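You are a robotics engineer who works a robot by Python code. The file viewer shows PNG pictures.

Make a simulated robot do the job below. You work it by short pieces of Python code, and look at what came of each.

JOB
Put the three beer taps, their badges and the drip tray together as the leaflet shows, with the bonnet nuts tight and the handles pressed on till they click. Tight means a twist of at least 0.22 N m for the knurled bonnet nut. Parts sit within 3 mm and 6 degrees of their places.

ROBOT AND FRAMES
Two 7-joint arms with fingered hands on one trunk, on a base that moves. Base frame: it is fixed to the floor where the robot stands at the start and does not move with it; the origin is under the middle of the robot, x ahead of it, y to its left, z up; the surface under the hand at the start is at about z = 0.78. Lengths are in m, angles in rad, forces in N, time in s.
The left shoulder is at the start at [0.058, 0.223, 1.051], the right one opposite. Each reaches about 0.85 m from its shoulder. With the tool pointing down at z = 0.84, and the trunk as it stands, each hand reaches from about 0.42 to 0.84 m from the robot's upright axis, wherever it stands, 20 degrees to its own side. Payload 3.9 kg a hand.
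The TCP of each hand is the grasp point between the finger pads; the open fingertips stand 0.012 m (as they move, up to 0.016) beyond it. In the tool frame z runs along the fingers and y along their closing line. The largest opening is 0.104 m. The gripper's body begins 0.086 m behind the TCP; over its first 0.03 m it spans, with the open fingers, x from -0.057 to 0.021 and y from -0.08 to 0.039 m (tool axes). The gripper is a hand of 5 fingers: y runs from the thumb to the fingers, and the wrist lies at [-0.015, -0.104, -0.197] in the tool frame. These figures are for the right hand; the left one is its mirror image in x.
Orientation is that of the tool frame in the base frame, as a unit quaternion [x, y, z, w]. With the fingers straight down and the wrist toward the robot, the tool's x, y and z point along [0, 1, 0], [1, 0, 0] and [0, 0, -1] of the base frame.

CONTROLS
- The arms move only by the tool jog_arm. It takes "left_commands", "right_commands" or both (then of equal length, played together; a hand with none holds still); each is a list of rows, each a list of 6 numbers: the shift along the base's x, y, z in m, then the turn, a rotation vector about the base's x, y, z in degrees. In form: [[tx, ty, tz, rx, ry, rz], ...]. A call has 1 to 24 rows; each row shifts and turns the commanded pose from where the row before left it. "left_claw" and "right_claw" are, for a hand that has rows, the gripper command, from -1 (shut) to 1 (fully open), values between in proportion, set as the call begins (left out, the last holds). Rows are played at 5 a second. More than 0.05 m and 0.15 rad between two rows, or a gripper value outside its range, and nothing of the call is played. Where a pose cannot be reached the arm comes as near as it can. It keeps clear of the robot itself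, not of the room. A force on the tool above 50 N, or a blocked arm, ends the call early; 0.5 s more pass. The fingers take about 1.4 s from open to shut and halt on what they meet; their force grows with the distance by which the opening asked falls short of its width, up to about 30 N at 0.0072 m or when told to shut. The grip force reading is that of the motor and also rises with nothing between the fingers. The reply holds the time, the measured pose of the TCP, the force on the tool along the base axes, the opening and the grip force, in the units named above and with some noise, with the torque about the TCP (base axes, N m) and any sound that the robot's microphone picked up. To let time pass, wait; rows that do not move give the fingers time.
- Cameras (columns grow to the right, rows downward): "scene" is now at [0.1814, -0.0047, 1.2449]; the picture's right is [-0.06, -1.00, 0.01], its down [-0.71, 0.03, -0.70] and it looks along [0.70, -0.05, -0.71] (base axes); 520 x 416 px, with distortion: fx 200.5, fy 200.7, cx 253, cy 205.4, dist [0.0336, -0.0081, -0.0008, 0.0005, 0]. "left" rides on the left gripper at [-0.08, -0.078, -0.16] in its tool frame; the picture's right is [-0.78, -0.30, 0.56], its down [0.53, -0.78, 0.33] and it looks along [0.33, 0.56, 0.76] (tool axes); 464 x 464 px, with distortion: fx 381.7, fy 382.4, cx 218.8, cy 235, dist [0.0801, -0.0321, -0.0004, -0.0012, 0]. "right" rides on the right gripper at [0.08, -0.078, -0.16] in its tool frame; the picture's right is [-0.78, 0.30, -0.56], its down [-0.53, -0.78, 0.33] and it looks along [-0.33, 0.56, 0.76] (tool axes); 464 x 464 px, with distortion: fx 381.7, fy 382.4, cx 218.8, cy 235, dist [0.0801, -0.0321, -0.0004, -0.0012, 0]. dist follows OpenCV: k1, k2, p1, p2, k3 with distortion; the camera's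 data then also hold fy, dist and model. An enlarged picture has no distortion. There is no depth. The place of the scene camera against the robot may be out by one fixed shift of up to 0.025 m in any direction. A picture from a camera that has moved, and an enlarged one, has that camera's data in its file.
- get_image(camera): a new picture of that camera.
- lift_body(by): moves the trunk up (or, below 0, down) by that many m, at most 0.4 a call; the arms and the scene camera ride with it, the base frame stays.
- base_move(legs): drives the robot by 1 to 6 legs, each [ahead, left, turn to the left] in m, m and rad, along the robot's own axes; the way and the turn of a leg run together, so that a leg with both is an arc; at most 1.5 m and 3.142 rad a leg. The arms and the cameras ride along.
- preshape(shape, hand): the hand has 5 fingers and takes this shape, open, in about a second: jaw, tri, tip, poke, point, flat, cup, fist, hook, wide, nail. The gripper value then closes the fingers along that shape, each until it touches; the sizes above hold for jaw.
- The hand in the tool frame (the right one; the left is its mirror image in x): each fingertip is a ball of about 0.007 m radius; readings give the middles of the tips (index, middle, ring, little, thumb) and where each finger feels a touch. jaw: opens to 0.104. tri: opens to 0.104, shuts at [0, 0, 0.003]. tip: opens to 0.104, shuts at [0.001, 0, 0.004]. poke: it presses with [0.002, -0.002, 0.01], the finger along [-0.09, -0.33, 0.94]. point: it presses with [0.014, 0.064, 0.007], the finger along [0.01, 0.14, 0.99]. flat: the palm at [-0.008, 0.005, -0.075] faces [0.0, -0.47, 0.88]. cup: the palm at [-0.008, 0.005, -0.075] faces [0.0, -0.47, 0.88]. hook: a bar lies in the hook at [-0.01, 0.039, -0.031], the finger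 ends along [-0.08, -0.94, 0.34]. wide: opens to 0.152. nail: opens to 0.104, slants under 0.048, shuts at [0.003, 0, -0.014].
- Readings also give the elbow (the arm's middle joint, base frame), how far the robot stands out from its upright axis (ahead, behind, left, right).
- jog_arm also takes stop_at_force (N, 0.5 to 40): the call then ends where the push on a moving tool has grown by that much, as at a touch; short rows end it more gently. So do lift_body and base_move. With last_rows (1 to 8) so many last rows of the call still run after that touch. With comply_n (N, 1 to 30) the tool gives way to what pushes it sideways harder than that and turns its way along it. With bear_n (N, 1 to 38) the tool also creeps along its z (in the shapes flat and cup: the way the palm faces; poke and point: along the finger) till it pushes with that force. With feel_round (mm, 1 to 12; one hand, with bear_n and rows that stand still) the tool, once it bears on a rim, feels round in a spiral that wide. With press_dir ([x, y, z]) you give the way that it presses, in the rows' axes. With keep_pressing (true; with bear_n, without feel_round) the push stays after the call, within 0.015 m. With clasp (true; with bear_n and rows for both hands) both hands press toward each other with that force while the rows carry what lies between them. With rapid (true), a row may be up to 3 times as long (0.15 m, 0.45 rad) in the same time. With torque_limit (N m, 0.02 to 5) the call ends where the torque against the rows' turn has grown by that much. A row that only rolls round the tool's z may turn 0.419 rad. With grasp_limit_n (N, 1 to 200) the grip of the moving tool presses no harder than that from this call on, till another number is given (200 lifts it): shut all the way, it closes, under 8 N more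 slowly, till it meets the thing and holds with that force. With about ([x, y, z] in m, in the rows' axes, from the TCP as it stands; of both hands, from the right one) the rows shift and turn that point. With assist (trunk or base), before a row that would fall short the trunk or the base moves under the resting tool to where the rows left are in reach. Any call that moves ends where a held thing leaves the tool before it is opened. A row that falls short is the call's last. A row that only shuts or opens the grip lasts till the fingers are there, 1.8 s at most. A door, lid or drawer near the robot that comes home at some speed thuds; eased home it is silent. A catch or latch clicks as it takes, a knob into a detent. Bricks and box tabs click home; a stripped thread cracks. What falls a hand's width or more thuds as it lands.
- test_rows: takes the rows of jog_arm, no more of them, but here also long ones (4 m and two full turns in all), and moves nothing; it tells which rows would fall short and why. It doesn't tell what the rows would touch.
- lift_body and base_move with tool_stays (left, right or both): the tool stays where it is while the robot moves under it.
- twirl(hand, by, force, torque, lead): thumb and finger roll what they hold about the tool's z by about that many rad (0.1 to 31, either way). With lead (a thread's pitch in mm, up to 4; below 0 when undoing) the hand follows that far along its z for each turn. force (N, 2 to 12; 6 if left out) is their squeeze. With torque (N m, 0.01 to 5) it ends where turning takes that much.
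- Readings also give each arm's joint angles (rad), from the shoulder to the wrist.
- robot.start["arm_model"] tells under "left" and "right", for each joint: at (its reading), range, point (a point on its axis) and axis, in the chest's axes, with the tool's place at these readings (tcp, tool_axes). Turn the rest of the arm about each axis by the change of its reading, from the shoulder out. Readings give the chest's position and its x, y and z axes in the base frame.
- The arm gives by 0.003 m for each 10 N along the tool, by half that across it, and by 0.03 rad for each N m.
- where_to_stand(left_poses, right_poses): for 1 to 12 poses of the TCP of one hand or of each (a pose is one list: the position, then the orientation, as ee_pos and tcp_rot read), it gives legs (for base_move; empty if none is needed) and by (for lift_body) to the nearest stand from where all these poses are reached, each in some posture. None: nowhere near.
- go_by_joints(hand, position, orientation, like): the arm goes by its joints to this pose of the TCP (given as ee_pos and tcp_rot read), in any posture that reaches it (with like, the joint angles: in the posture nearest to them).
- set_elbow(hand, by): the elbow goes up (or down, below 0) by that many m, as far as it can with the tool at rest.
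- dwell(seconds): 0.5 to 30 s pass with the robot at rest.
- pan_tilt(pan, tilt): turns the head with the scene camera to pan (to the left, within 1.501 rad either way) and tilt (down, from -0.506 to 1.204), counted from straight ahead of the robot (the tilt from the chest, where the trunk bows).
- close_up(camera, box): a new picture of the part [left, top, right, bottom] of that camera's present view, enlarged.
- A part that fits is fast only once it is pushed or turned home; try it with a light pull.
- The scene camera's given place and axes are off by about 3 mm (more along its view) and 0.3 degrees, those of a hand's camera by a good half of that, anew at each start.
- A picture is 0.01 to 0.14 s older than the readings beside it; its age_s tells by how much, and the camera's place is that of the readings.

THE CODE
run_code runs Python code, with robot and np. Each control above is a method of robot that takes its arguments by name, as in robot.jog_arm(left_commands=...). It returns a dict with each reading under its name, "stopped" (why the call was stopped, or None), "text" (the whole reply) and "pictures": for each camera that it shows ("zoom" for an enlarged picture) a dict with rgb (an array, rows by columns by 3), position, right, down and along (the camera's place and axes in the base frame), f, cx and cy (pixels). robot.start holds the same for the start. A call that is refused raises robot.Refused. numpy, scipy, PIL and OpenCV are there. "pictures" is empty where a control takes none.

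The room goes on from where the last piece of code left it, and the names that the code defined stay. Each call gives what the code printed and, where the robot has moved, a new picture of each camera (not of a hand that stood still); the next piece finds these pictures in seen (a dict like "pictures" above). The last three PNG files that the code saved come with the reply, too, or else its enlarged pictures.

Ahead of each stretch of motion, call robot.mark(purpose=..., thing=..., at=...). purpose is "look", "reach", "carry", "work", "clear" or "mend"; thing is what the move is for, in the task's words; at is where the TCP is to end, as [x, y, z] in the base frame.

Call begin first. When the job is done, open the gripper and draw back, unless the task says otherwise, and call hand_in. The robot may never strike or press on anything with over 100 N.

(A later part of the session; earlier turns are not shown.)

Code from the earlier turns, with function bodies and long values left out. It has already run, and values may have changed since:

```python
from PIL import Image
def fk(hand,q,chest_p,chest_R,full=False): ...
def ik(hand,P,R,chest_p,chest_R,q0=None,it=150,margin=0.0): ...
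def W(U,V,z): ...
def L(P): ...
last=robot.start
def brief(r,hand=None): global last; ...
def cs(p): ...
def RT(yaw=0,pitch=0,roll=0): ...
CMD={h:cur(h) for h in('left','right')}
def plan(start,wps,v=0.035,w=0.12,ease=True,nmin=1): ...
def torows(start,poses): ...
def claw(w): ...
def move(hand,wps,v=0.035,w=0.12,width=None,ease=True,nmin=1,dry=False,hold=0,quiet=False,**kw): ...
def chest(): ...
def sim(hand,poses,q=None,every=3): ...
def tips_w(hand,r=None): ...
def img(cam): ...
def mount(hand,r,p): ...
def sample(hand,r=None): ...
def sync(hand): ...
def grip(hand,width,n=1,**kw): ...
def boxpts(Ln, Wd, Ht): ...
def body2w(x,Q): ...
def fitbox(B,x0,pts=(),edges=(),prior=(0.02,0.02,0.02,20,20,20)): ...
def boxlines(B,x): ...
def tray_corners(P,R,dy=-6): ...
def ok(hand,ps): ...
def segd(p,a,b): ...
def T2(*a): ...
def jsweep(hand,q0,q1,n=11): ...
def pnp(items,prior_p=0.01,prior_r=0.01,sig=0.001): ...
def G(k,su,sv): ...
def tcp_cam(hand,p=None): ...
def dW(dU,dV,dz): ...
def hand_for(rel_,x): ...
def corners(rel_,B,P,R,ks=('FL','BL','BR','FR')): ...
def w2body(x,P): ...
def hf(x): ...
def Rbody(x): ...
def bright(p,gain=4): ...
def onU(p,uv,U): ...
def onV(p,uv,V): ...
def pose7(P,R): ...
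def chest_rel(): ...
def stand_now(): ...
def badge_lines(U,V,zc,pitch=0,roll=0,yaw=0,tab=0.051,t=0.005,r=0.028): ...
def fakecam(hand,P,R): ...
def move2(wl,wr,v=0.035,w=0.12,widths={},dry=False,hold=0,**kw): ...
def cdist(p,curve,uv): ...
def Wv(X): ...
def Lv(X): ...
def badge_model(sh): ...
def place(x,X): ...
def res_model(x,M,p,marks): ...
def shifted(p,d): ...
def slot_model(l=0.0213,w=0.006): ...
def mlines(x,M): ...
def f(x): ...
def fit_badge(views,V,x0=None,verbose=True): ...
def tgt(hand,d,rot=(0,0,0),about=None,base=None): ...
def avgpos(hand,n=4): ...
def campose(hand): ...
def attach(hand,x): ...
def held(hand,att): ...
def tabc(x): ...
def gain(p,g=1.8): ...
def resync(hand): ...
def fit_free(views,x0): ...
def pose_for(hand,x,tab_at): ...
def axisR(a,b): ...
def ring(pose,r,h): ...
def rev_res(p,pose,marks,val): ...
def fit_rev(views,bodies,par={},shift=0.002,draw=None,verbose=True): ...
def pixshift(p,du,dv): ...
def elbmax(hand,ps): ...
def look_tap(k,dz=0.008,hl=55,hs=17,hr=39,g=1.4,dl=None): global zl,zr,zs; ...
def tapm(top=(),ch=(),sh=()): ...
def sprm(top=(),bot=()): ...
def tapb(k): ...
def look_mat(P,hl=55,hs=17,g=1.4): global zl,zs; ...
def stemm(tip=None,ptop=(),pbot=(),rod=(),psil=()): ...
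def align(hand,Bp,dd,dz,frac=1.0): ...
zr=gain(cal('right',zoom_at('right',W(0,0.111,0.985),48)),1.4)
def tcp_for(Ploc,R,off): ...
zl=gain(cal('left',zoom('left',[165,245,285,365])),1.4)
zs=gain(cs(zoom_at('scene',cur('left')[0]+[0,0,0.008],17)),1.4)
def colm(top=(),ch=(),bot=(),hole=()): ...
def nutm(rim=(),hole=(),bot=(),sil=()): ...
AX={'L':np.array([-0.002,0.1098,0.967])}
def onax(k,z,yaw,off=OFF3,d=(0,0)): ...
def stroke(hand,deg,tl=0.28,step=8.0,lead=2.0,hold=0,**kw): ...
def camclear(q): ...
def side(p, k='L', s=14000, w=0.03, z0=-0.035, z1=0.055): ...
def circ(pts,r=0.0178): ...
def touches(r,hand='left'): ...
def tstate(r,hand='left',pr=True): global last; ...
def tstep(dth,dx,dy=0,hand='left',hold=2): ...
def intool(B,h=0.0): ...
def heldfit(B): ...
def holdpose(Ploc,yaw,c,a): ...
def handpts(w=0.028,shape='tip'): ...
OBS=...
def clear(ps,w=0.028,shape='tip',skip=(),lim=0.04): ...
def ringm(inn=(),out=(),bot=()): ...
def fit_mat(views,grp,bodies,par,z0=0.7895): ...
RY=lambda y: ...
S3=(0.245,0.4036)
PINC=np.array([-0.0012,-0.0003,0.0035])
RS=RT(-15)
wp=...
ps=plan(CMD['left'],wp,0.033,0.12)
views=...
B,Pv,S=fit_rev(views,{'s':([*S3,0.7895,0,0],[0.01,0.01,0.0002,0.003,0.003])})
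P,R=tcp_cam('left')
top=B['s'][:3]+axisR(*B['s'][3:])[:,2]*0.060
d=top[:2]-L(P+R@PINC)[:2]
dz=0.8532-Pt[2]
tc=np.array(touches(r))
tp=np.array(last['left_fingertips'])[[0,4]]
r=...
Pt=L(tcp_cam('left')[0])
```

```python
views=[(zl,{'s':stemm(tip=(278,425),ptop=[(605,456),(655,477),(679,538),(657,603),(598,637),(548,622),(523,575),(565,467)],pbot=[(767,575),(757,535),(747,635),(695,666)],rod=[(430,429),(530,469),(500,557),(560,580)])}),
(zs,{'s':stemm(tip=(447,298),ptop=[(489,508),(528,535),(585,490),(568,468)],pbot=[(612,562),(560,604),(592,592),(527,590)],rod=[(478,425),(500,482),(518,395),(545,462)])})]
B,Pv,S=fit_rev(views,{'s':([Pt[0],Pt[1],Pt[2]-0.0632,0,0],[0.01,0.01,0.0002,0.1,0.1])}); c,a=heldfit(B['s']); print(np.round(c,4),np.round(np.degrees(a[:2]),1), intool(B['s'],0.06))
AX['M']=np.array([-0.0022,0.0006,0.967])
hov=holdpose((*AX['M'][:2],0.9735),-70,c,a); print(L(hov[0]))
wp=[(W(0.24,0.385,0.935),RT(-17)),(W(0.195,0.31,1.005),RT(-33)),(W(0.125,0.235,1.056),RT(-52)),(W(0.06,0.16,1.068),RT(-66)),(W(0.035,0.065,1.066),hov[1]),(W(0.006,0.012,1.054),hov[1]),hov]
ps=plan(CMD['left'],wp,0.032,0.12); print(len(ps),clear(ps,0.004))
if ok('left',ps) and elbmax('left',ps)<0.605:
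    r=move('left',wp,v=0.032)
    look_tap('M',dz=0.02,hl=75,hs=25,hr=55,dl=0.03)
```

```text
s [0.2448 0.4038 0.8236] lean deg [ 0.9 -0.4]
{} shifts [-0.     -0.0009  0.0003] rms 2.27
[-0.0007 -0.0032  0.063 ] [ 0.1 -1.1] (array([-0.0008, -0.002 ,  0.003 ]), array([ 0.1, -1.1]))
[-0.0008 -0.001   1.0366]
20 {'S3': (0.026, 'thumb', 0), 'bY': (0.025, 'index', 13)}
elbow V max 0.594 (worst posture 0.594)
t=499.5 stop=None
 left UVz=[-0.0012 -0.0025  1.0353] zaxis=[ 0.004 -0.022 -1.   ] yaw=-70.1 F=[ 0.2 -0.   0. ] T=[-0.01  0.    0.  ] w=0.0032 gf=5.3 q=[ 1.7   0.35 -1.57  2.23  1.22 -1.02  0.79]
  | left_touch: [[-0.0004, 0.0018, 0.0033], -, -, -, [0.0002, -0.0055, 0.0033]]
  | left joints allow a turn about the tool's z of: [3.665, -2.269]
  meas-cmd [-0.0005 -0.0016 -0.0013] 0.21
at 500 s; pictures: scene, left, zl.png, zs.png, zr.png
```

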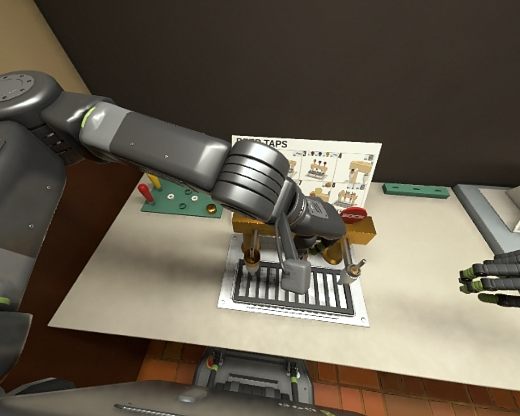

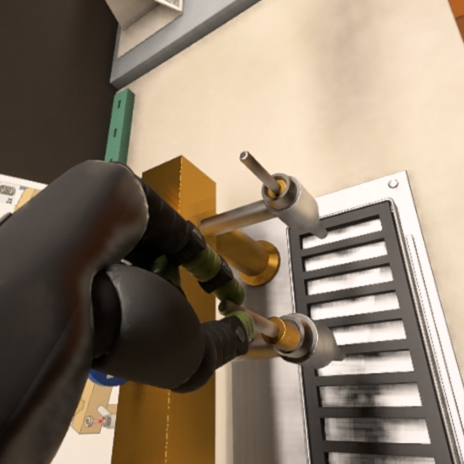

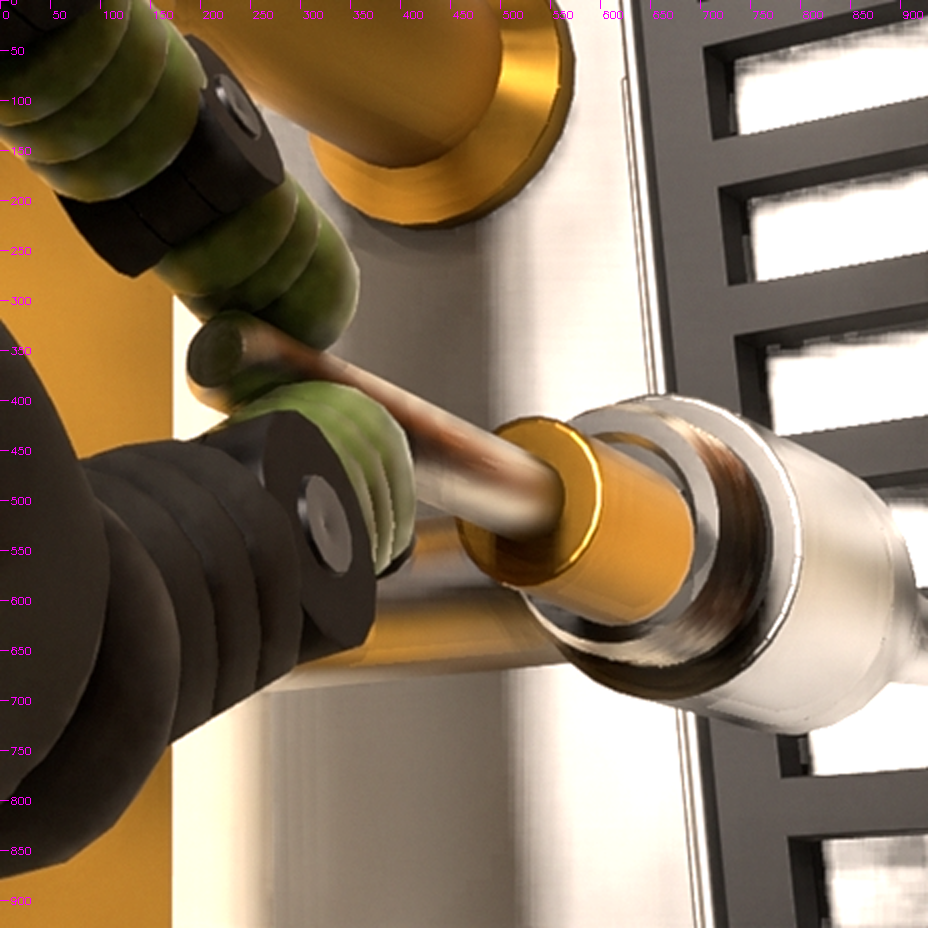

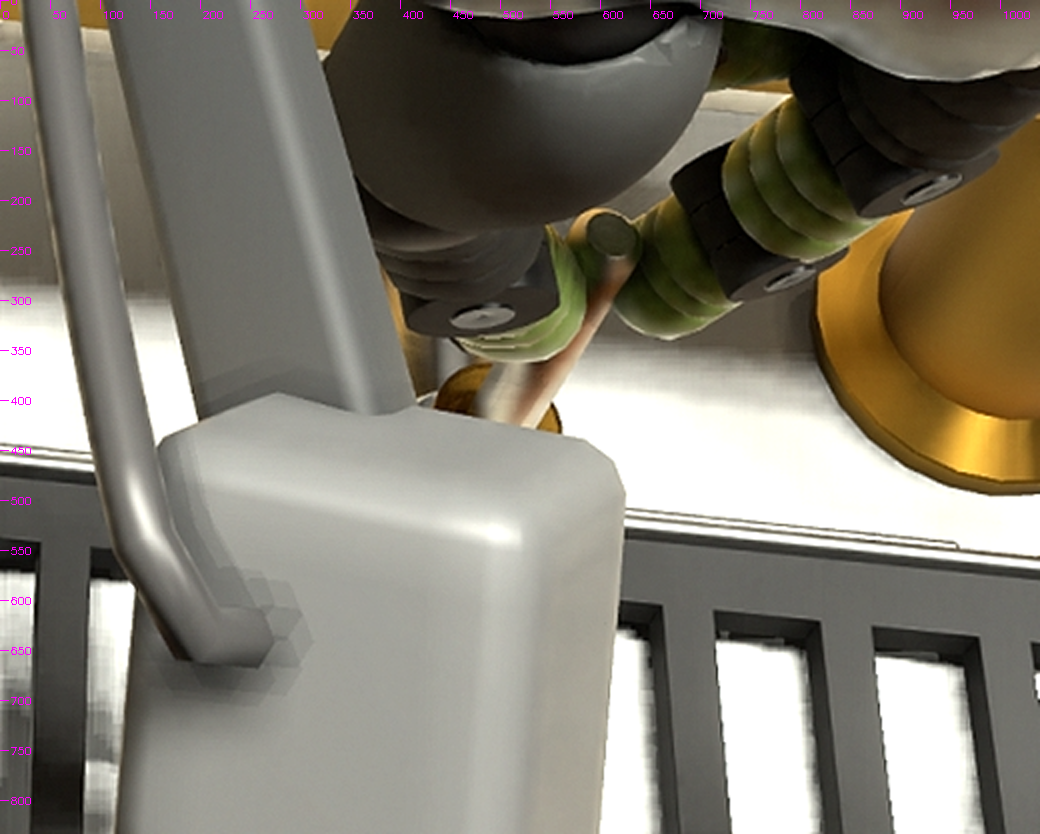

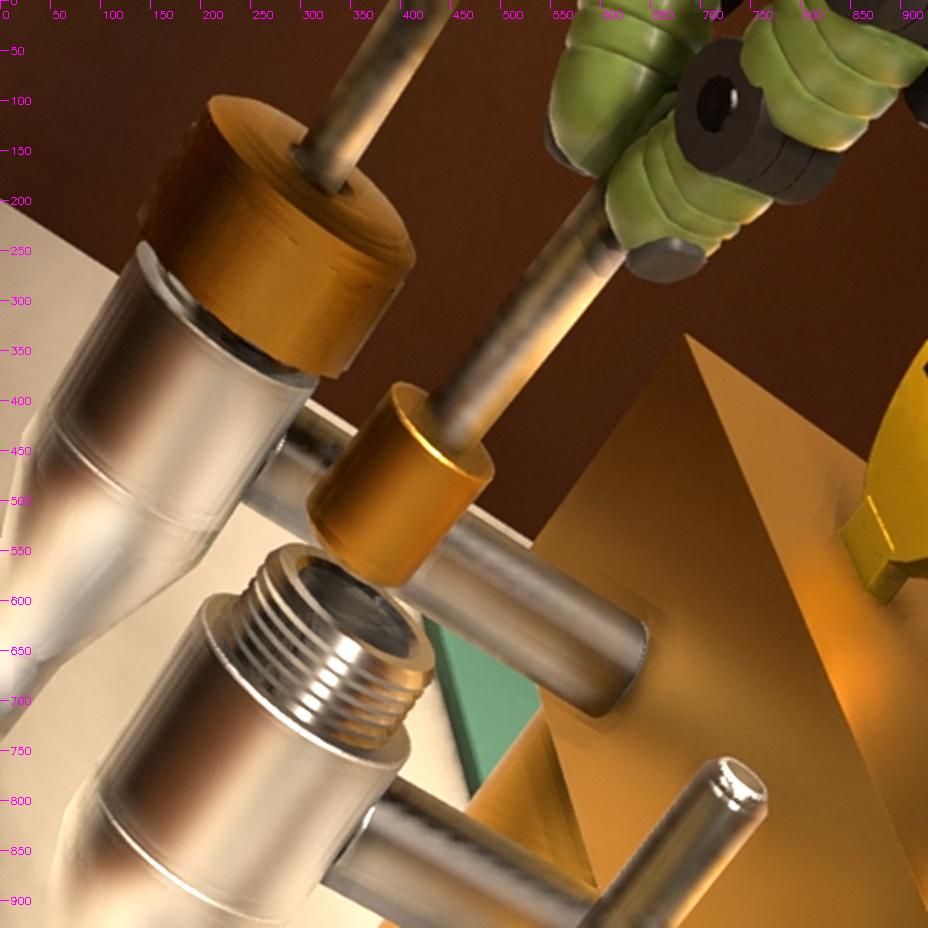

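```python
views=[(zl,{'tap':tapm(top=[(615,409),(675,430),(710,480),(719,535),(697,600),(655,637),(600,643),(555,622)],ch=[(615,432),(655,443),(685,478),(695,515)],sh=[(665,394),(742,414),(790,470),(803,540),(782,628),(732,682),(655,698),(585,672)]),
 's':stemm(tip=(215,354),ptop=[(540,416),(585,436),(604,492),(584,555),(528,585),(483,571),(458,525),(498,428)],pbot=[(694,540),(685,500),(675,595),(625,623)],rod=[(390,383),(480,427),(440,506),(490,528)])}),
(zr,{'tap':tapm(top=[(280,556),(295,543),(434,662),(416,676),(365,660),(305,612),(283,578)],ch=[(296,566),(308,557),(420,652),(400,659),(350,637),(312,600)],sh=[(201,605),(215,594),(210,645),(270,715),(340,758),(385,766),(410,748)]),
 's':stemm(ptop=[(391,390),(403,381),(415,437),(465,478),(494,472)],pbot=[(307,507),(325,550),(370,582),(402,583)],rod=[(490,322),(560,236),(530,370),(590,290)],psil=[(350,443),(450,531)])})]
B,Pv,S=fit_rev(views,{'tap':tapb('M'),'s':([*AX['M'][:2],0.972,0,0],[0.01,0.01,0.005,0.1,0.1])},draw=[0,1],shift=0.01)
dd=B['s'][:3]-B['tap'][:3]; print('stem - tap',np.round(dd,4)); print(intool(B['s'],0),intool(B['s'],0.06))
```

```text
tap [-0.0013  0.0004  0.9691] lean deg [ 0. -0.]
s [-0.0051  0.0034  0.9746] lean deg [ 2.1 -3.4]
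{} shifts [0.0027 0.0083 0.0024] rms 2.79
stem - tap [-0.0038  0.003   0.0055]
(array([-0.0017, -0.0071,  0.0624]), array([-0.5, -5.1])) (array([-0.0012, -0.0017,  0.0026]), array([-0.5, -5.1]))
at 500 s; pictures: f0.png, f1.png
```

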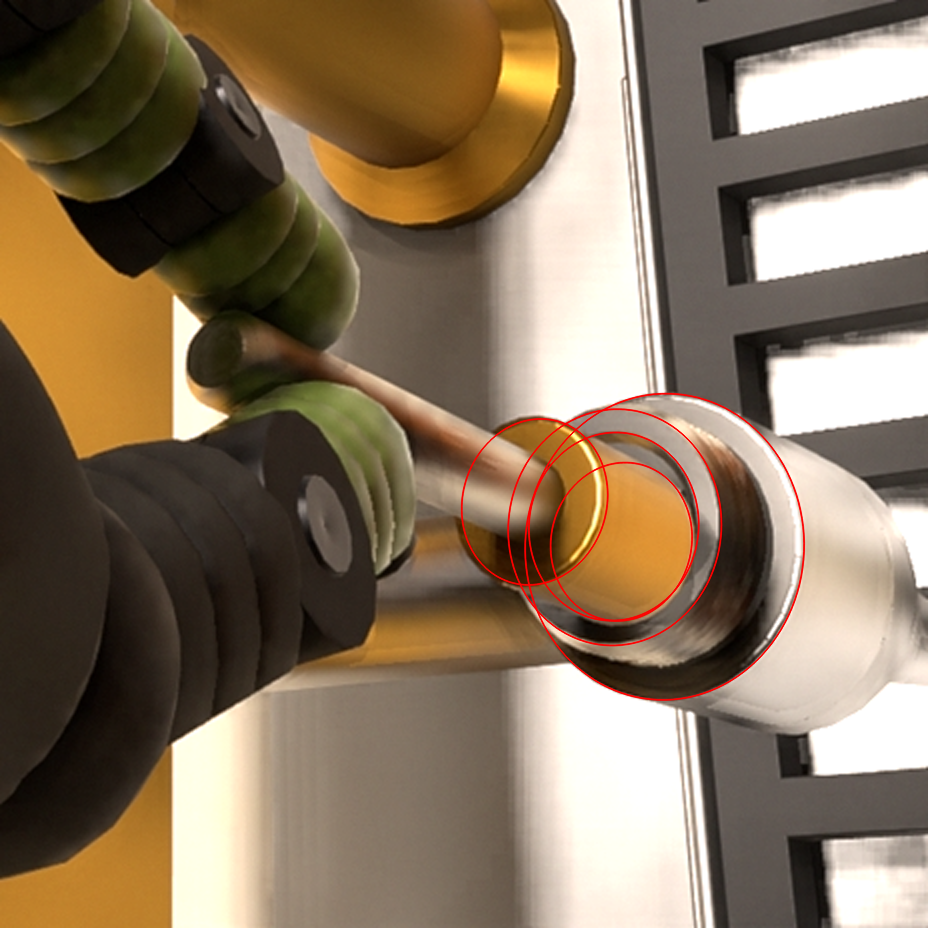

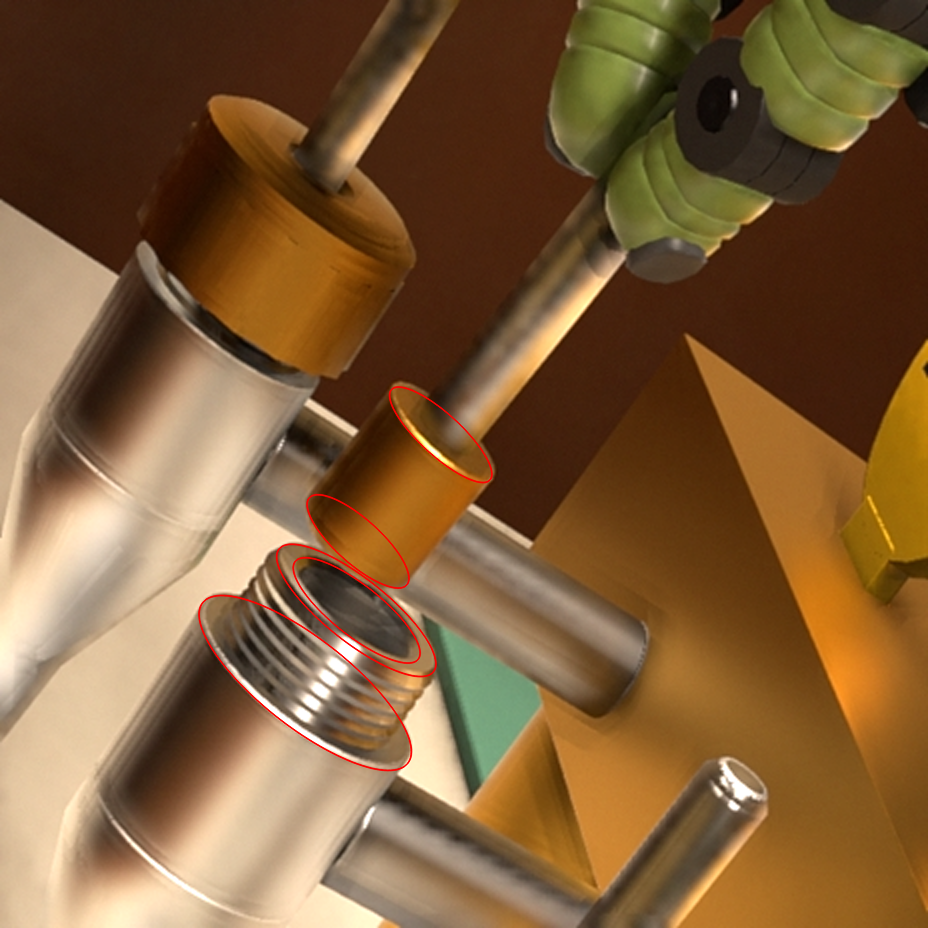

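```python
a1=align('left',B['s'],dd[:2],-0.002)
r=move('left',[a1],v=0.003,w=0.025,ease=False,stop_at_force=2.5)
look_tap('M',dz=0.02,hl=75,hs=25,hr=55,dl=0.03)
Image.fromarray(side(zr,'M',s=17000,w=0.03,z0=-0.02,z1=0.065)).save('zs.png')
```

```text
t=500.6 stop=None
 left UVz=[-0.0002 -0.0019  1.0342] zaxis=[ 0.037 -0.081 -0.996] yaw=-70.2 F=[ 0.7 -0.8 -1. ] T=[-0.01  0.04  0.  ] w=0.0019 gf=4.8 q=[ 1.67  0.39 -1.57  2.27  1.13 -0.99  0.82]
  | left_touch: [[-0.0009, 0.0026, 0.0044], -, -, -, [0.0001, -0.0046, 0.003]]
  | left joints allow a turn about the tool's z of: [3.665, -2.094]
  meas-cmd [-0.001  -0.0016 -0.0006] 0.34
at 501 s; pictures: scene, left, zl.png, zr.png, zs.png
```

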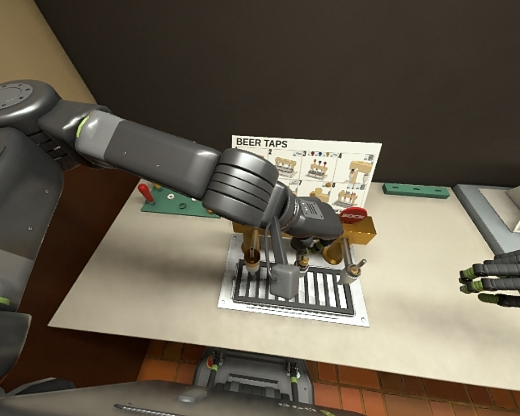

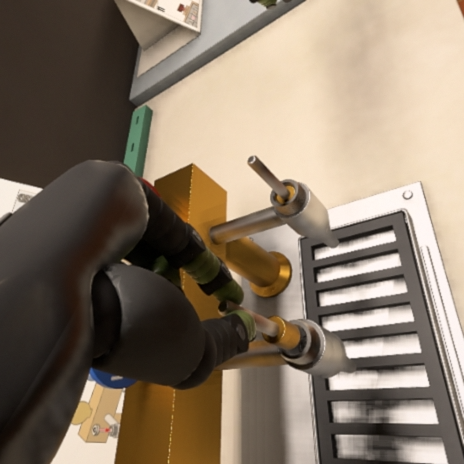

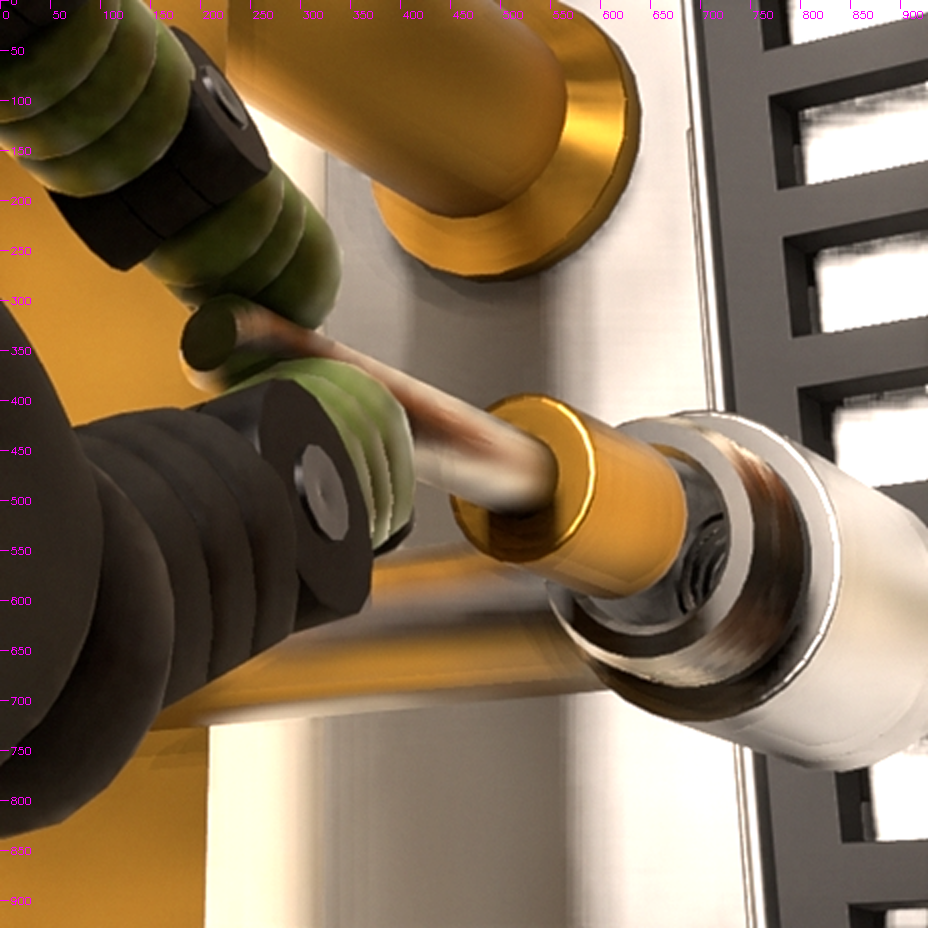

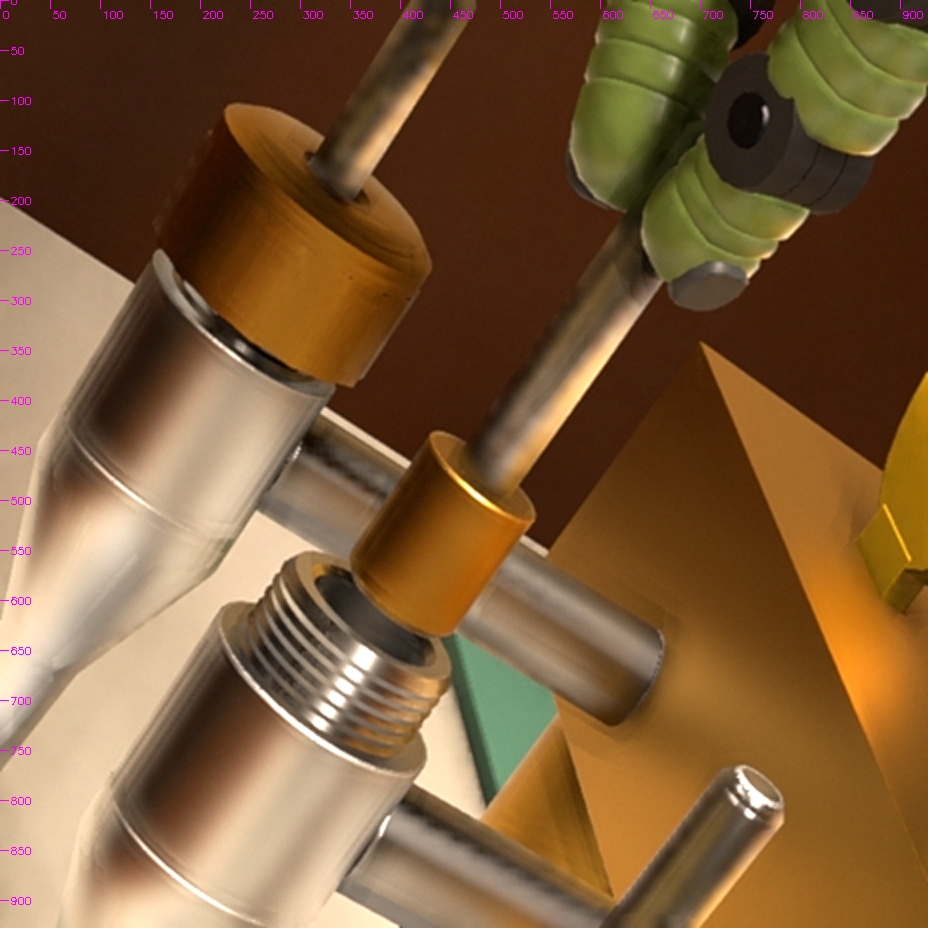

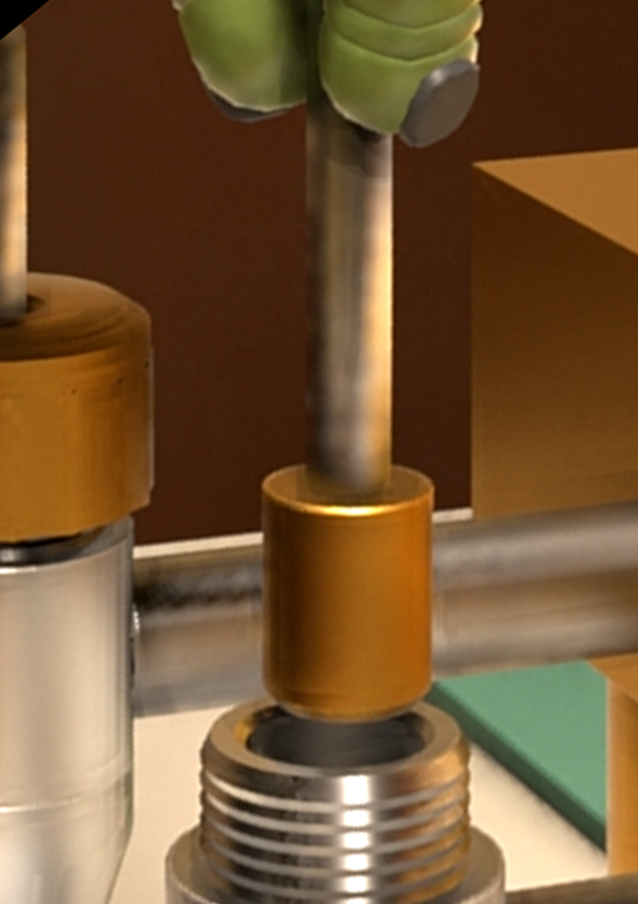

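```python
views=[(zl,{'tap':tapm(top=[(650,423),(708,443),(743,493),(753,548),(730,615),(688,650),(633,656),(585,635),(570,600)],ch=[(680,449),(716,485),(730,535),(712,595),(670,630),(620,630)],sh=[(705,412),(780,432),(828,488),(842,560),(820,648),(770,702),(693,720),(620,692)]),
 's':stemm(tip=(210,337),ptop=[(535,394),(580,414),(599,470),(578,532),(522,562),(477,548),(452,502),(493,405)],pbot=[(686,515),(677,475),(667,570),(617,598)],rod=[(380,363),(470,404),(430,483),(480,503)])}),
(zr,{'tap':tapm(top=[(296,563),(311,550),(450,669),(432,683),(381,667),(321,619),(299,585)],ch=[(312,573),(324,564),(436,659),(416,666),(366,644),(328,607)],sh=[(217,612),(231,601),(226,652),(286,722),(356,765),(401,773),(426,755)]),
 's':stemm(ptop=[(429,438),(441,431),(455,485),(505,523),(535,518)],pbot=[(350,560),(368,602),(413,632),(445,636)],rod=[(530,355),(590,272),(570,406),(630,320)],psil=[(390,497),(495,580)])})]
B,Pv,S=fit_rev(views,{'tap':tapb('M'),'s':([*AX['M'][:2],0.972,0,0],[0.01,0.01,0.005,0.1,0.1])},draw=[0,1],shift=0.01)
dd=B['s'][:3]-B['tap'][:3]; print('stem - tap',np.round(dd,4)); print(intool(B['s'],0),intool(B['s'],0.06))
```

```text
tap [-0.0018  0.0001  0.9661] lean deg [ 0. -0.]
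s [-0.0009 -0.0012  0.9698] lean deg [0.3 0.4]
{} shifts [ 0.0006  0.008  -0.0009] rms 3.29
stem - tap [ 0.001  -0.0012  0.0037]
(array([-0.0013, -0.0059,  0.0644]), array([-0.8, -4.8])) (array([-0.0005, -0.0009,  0.0046]), array([-0.8, -4.8]))
at 501 s; pictures: f0.png, f1.png
```

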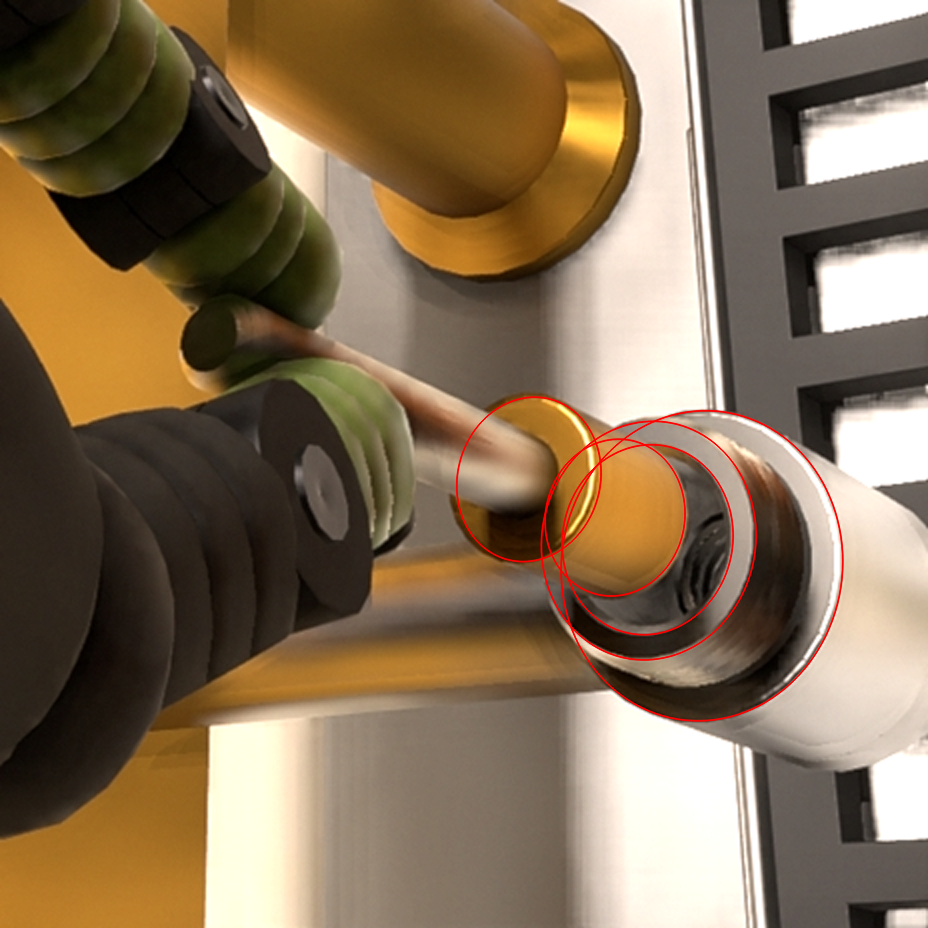

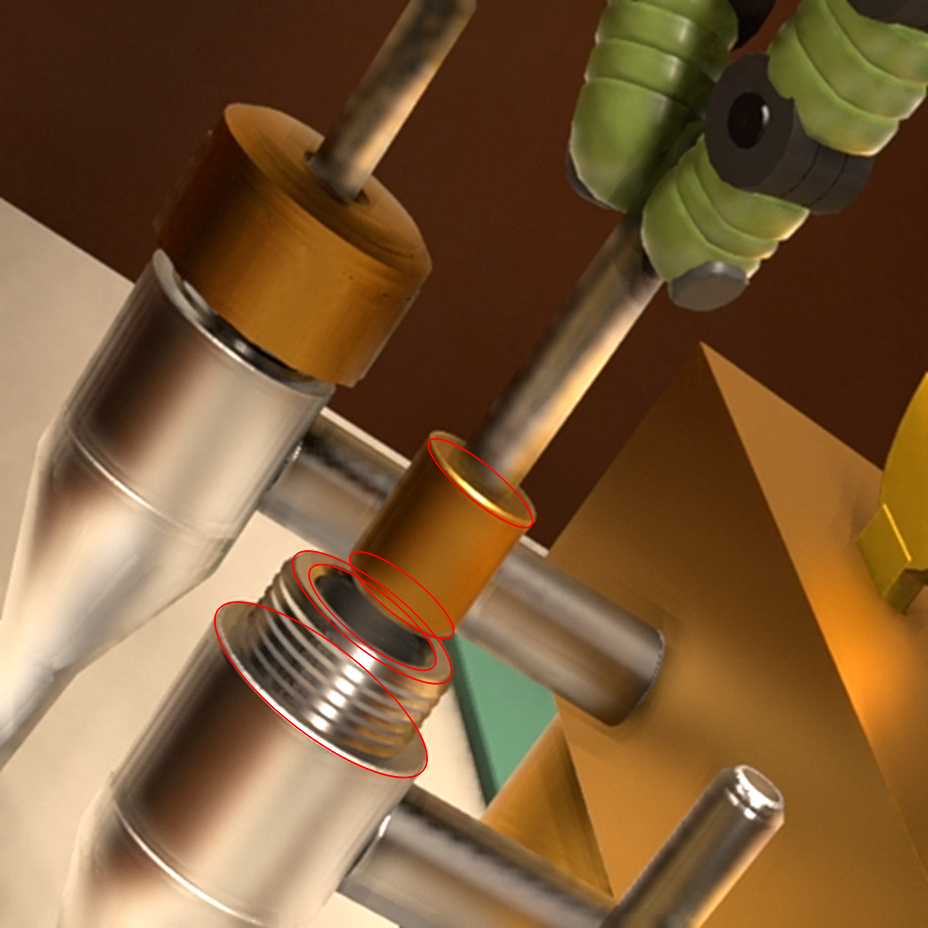

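```python
a1=tgt('left',(-0.001,0.0012,-0.002)); a3=tgt('left',(0,0,-0.03),base=a1)
z0=L(tcp_cam('left')[0])[2]
r=move('left',[a1,tgt('left',(0,0,-0.006),base=a1),a3],v=0.0026,ease=False,stop_at_force=2.5)
print('descended',z0-L(tcp_cam('left')[0])[2])
look_tap('M',dz=0.02,hl=75,hs=25,hr=55,dl=0.02)
Image.fromarray(side(zr,'M',s=17000,w=0.03,z0=-0.02,z1=0.065)).save('zs.png')
```

```text
t=503.7 stop=stopped in row 13 (left hand): the force on the tool changed by as much as was asked; the commanded pose now lies on the row's line, as far along as the tool got
 left UVz=[-0.0004  0.0007  1.0081] zaxis=[ 0.034 -0.079 -0.996] yaw=-70.2 F=[-0.1 -0.6  0.3] T=[-0.01  0.    0.04] w=0.0022 gf=5.3 q=[ 1.61  0.39 -1.62  2.28  1.03 -0.98  0.83]
  | left_touch: [[0.0, 0.0018, 0.0042], -, -, -, [-0.0001, -0.0043, 0.0035]]
  | left joints allow a turn about the tool's z of: [3.665, -2.094]
  | stopped in row 13 (left hand): the force on the tool changed by as much as was asked; the commanded pose now lies on the row's line, as far along as the tool got
  meas-cmd [0. 0. 0.] 0.0
descended 0.02583859974216285
at 504 s; pictures: scene, left, zl.png, zr.png, zs.png
```

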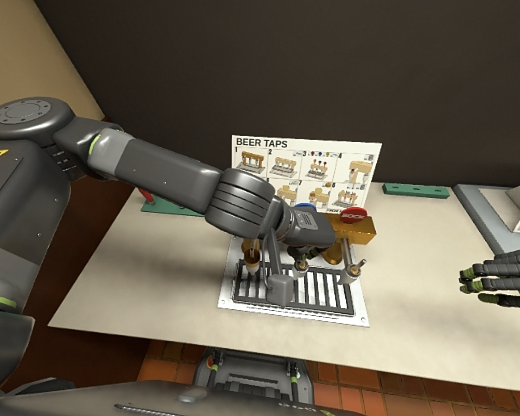

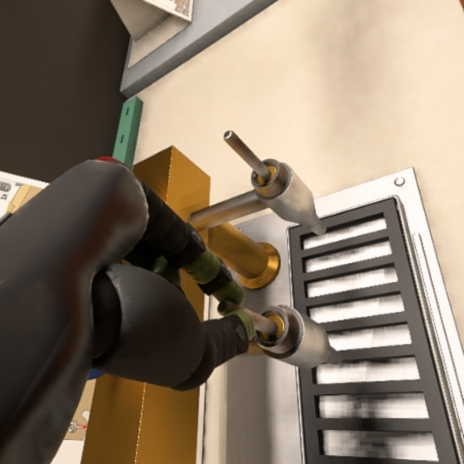

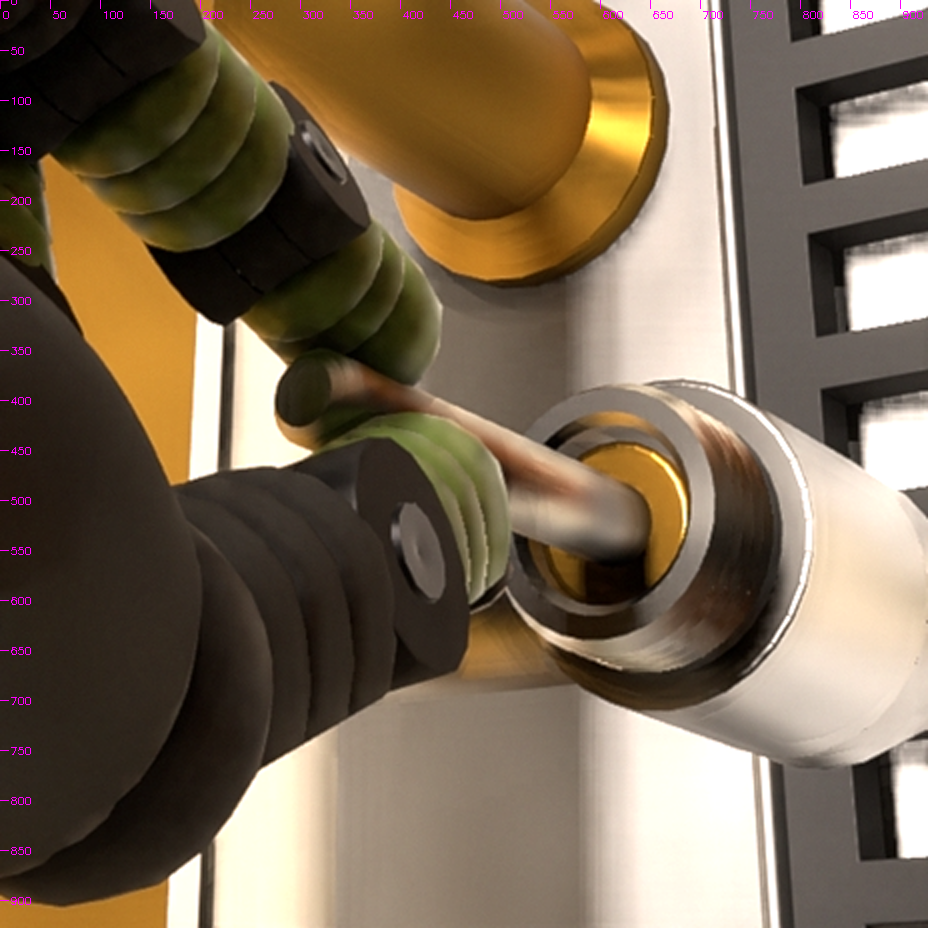

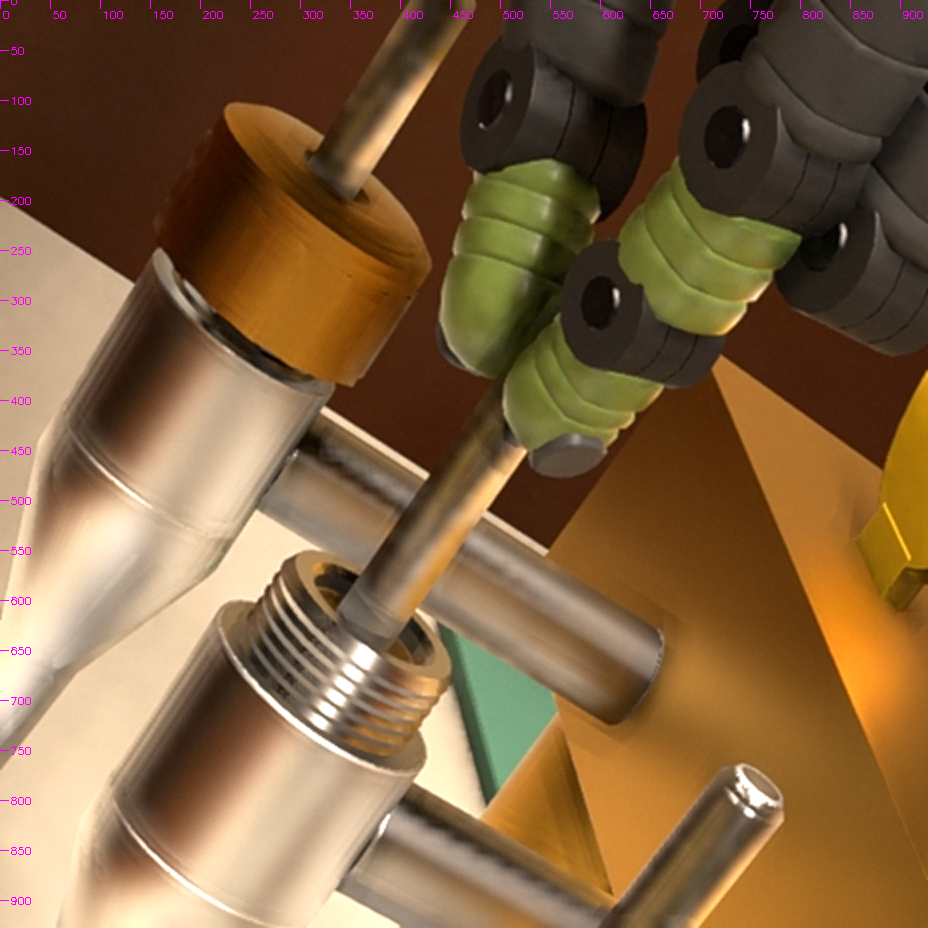

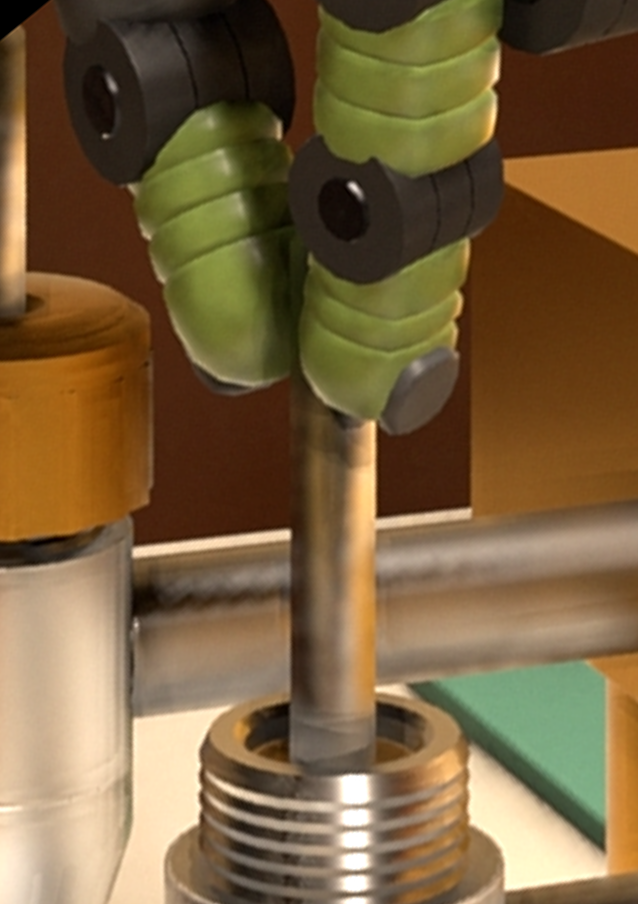

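```python
OBS.pop('S3'); OBS['rodM']=(-0.002,0.0,0.96,1.015,0.004,0.004)
NP=np.array([-0.003,0,-0.0067])
C1=(0.284,0.367); C3=(0.282,0.4602)
for yaw in (20,10,0,-15,-30):
    for roll in (10,15,20,25):
        R=RT(yaw,0,roll); P=tcp_for((*C3,0.7965),R,NP)
        q,e=ik('left',P,R,*chest(),np.array([1.22,0.73,-1.68,1.19,0.48,-0.89,0.76]),80,0.0)
        print(yaw,roll,clear([(P+[0,0,dz],R) for dz in (0,0.02,0.04)],w=0.036),round(e,4),np.round(Lv(fk('left',q,*chest(),True)[2])[3],3))
```

```text
20 10 {'yellow': (-0.002, 'little', 2), 'red': (0.007, 'body', 0)} 0.0001 [-0.061  0.539  1.1  ]
20 15 {'yellow': (-0.001, 'little', 1), 'red': (0.016, 'body', 0)} 0.0001 [-0.052  0.529  1.099]
20 20 {'yellow': (0.002, 'little', 1), 'red': (0.022, 'little', 2)} 0.0 [-0.042  0.519  1.097]
20 25 {'yellow': (0.005, 'little', 1), 'red': (0.026, 'little', 2)} 0.0 [-0.033  0.508  1.095]
10 10 {'yellow': (-0.006, 'little', 1), 'red': (0.004, 'body', 0)} 0.0 [-0.069  0.548  1.106]
10 15 {'yellow': (-0.003, 'little', 1), 'red': (0.013, 'body', 0)} 0.0 [-0.061  0.541  1.105]
10 20 {'yellow': (0.002, 'little', 1), 'red': (0.022, 'body', 0)} 0.0 [-0.053  0.533  1.103]
10 25 {'yellow': (0.006, 'little', 1), 'red': (0.029, 'little', 1)} 0.0001 [-0.045  0.524  1.101]
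0 10 {'yellow': (-0.005, 'little', 2), 'red': (-0.0, 'body', 0)} 0.0001 [-0.075  0.555  1.113]
0 15 {'yellow': (-0.001, 'little', 1), 'red': (0.008, 'body', 0)} 0.0 [-0.069  0.55   1.111]
0 20 {'yellow': (0.004, 'little', 1), 'red': (0.017, 'body', 0)} 0.0 [-0.063  0.544  1.11 ]
0 25 {'yellow': (0.01, 'little', 1), 'red': (0.026, 'body', 0)} 0.0002 [-0.056  0.538  1.107]
-15 10 {'yellow': (0.002, 'little', 2), 'red': (-0.006, 'body', 0)} 0.0001 [-0.077  0.561  1.126]
-15 15 {'yellow': (0.007, 'little', 2), 'red': (-0.001, 'body', 0)} 0.0001 [-0.077  0.56   1.123]
-15 20 {'yellow': (0.012, 'little', 1), 'red': (0.007, 'body', 0)} 0.0 [-0.075  0.557  1.12 ]
-15 25 {'yellow': (0.017, 'little', 1), 'red': (0.015, 'body', 0)} 0.0001 [-0.071  0.554  1.117]
-30 10 {'yellow': (0.007, 'body', 0), 'red': (-0.008, 'body', 0)} 0.0002 [-0.07   0.56   1.142]
-30 15 {'yellow': (0.012, 'little', 2), 'red': (-0.004, 'body', 0)} 0.0002 [-0.071  0.561  1.144]
-30 20 {'yellow': (0.017, 'little', 2), 'red': (-0.001, 'body', 0)} 0.0001 [-0.075  0.563  1.138]
-30 25 {'yellow': (0.022, 'little', 2), 'red': (0.003, 'body', 0)} 0.0 [-0.079  0.564  1.131]
at 504 s; pictures: none, as the robot has not moved
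```

```python
resync('left'); Pc=L(CMD['left'][0])
RS=RT(-15)
hv=tcp_for((*C1,0.832),RS,NP)
wp=[(W(Pc[0],Pc[1],1.03),CMD['left'][1]),(W(0.015,0.04,1.052),RT(-68)),(W(0.045,0.125,1.062),RT(-63)),(W(0.095,0.21,1.052),RT(-52)),(W(0.19,0.30,0.985),RT(-32)),(W(0.265,0.355,0.89),RT(-18)),(hv,RS)]
ps=plan(CMD['left'],wp,0.033,0.12); print(len(ps),clear(ps,w=0.022,skip=('rodM',)))
if ok('left',ps) and elbmax('left',ps)<0.605:
    robot.mark(purpose='clear',thing='stem',at=list(map(float,wp[0][0])))
    r=grip('left',0.024,n=1)
    robot.mark(purpose='reach',thing='collar',at=list(map(float,tcp_for((*C1,0.7965),RS,NP))))
    r=move('left',wp,v=0.033)
    brief(robot.preshape(shape='nail',hand='left'),'left')
    look_mat((*C1,0.795),hl=60,hs=17,g=1.0)
    print(np.round(last['left_fingertips'],4))
```

```text
20 {'rodL': (0.038, 'thumb', 3), 'bY': (0.018, 'index', 5)}
elbow V max 0.588 (worst posture 0.588)
t=505.2 stop=None
 left UVz=[-0.0005  0.0008  1.008 ] zaxis=[ 0.034 -0.079 -0.996] yaw=-70.2 F=[ 0.2 -0.1  0.4] T=[-0.01  0.01 -0.02] w=0.0266 gf=0.0 q=[ 1.61  0.39 -1.62  2.28  1.03 -0.98  0.83]
  | left_mean force: [-0.16, 0.09, 0.17]
  | right_mean force: [0.13, -0.02, 0.05]
  | left joints allow a turn about the tool's z of: [3.665, -2.094]
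t=509.7 stop=None
 left UVz=[0.2852 0.3702 0.8232] zaxis=[ 0.  0. -1.] yaw=-15.3 F=[ 0.1 -0.3 -0.7] T=[ 0.01 -0.   -0.01] w=0.0266 gf=0.0 q=[ 1.27  0.9  -1.68  1.44  1.07 -0.6   0.55]
  | left joints allow a turn about the tool's z of: [0.175, -2.443]
  meas-cmd [ 0.0004  0.0003 -0.0021] 0.34
t=510.6 stop=None
 left UVz=[0.2852 0.3703 0.8236] zaxis=[ 0.001 -0.002 -1.   ] yaw=-15.3 F=[-0.3 -0.9  0.3] T=[ 0.02 -0.   -0.01] w=0.0927 gf=0.1 q=[ 1.27  0.9  -1.68  1.44  1.07 -0.6   0.55]
[[ 0.0001  0.0584  0.0021]
 [ 0.008  -0.0047 -0.0472]
 [ 0.0252 -0.0072 -0.056 ]
 [ 0.0364 -0.0084 -0.062 ]
 [ 0.0001 -0.0583  0.0021]]
at 513 s; pictures: scene, left, zl.png, zs.png
```

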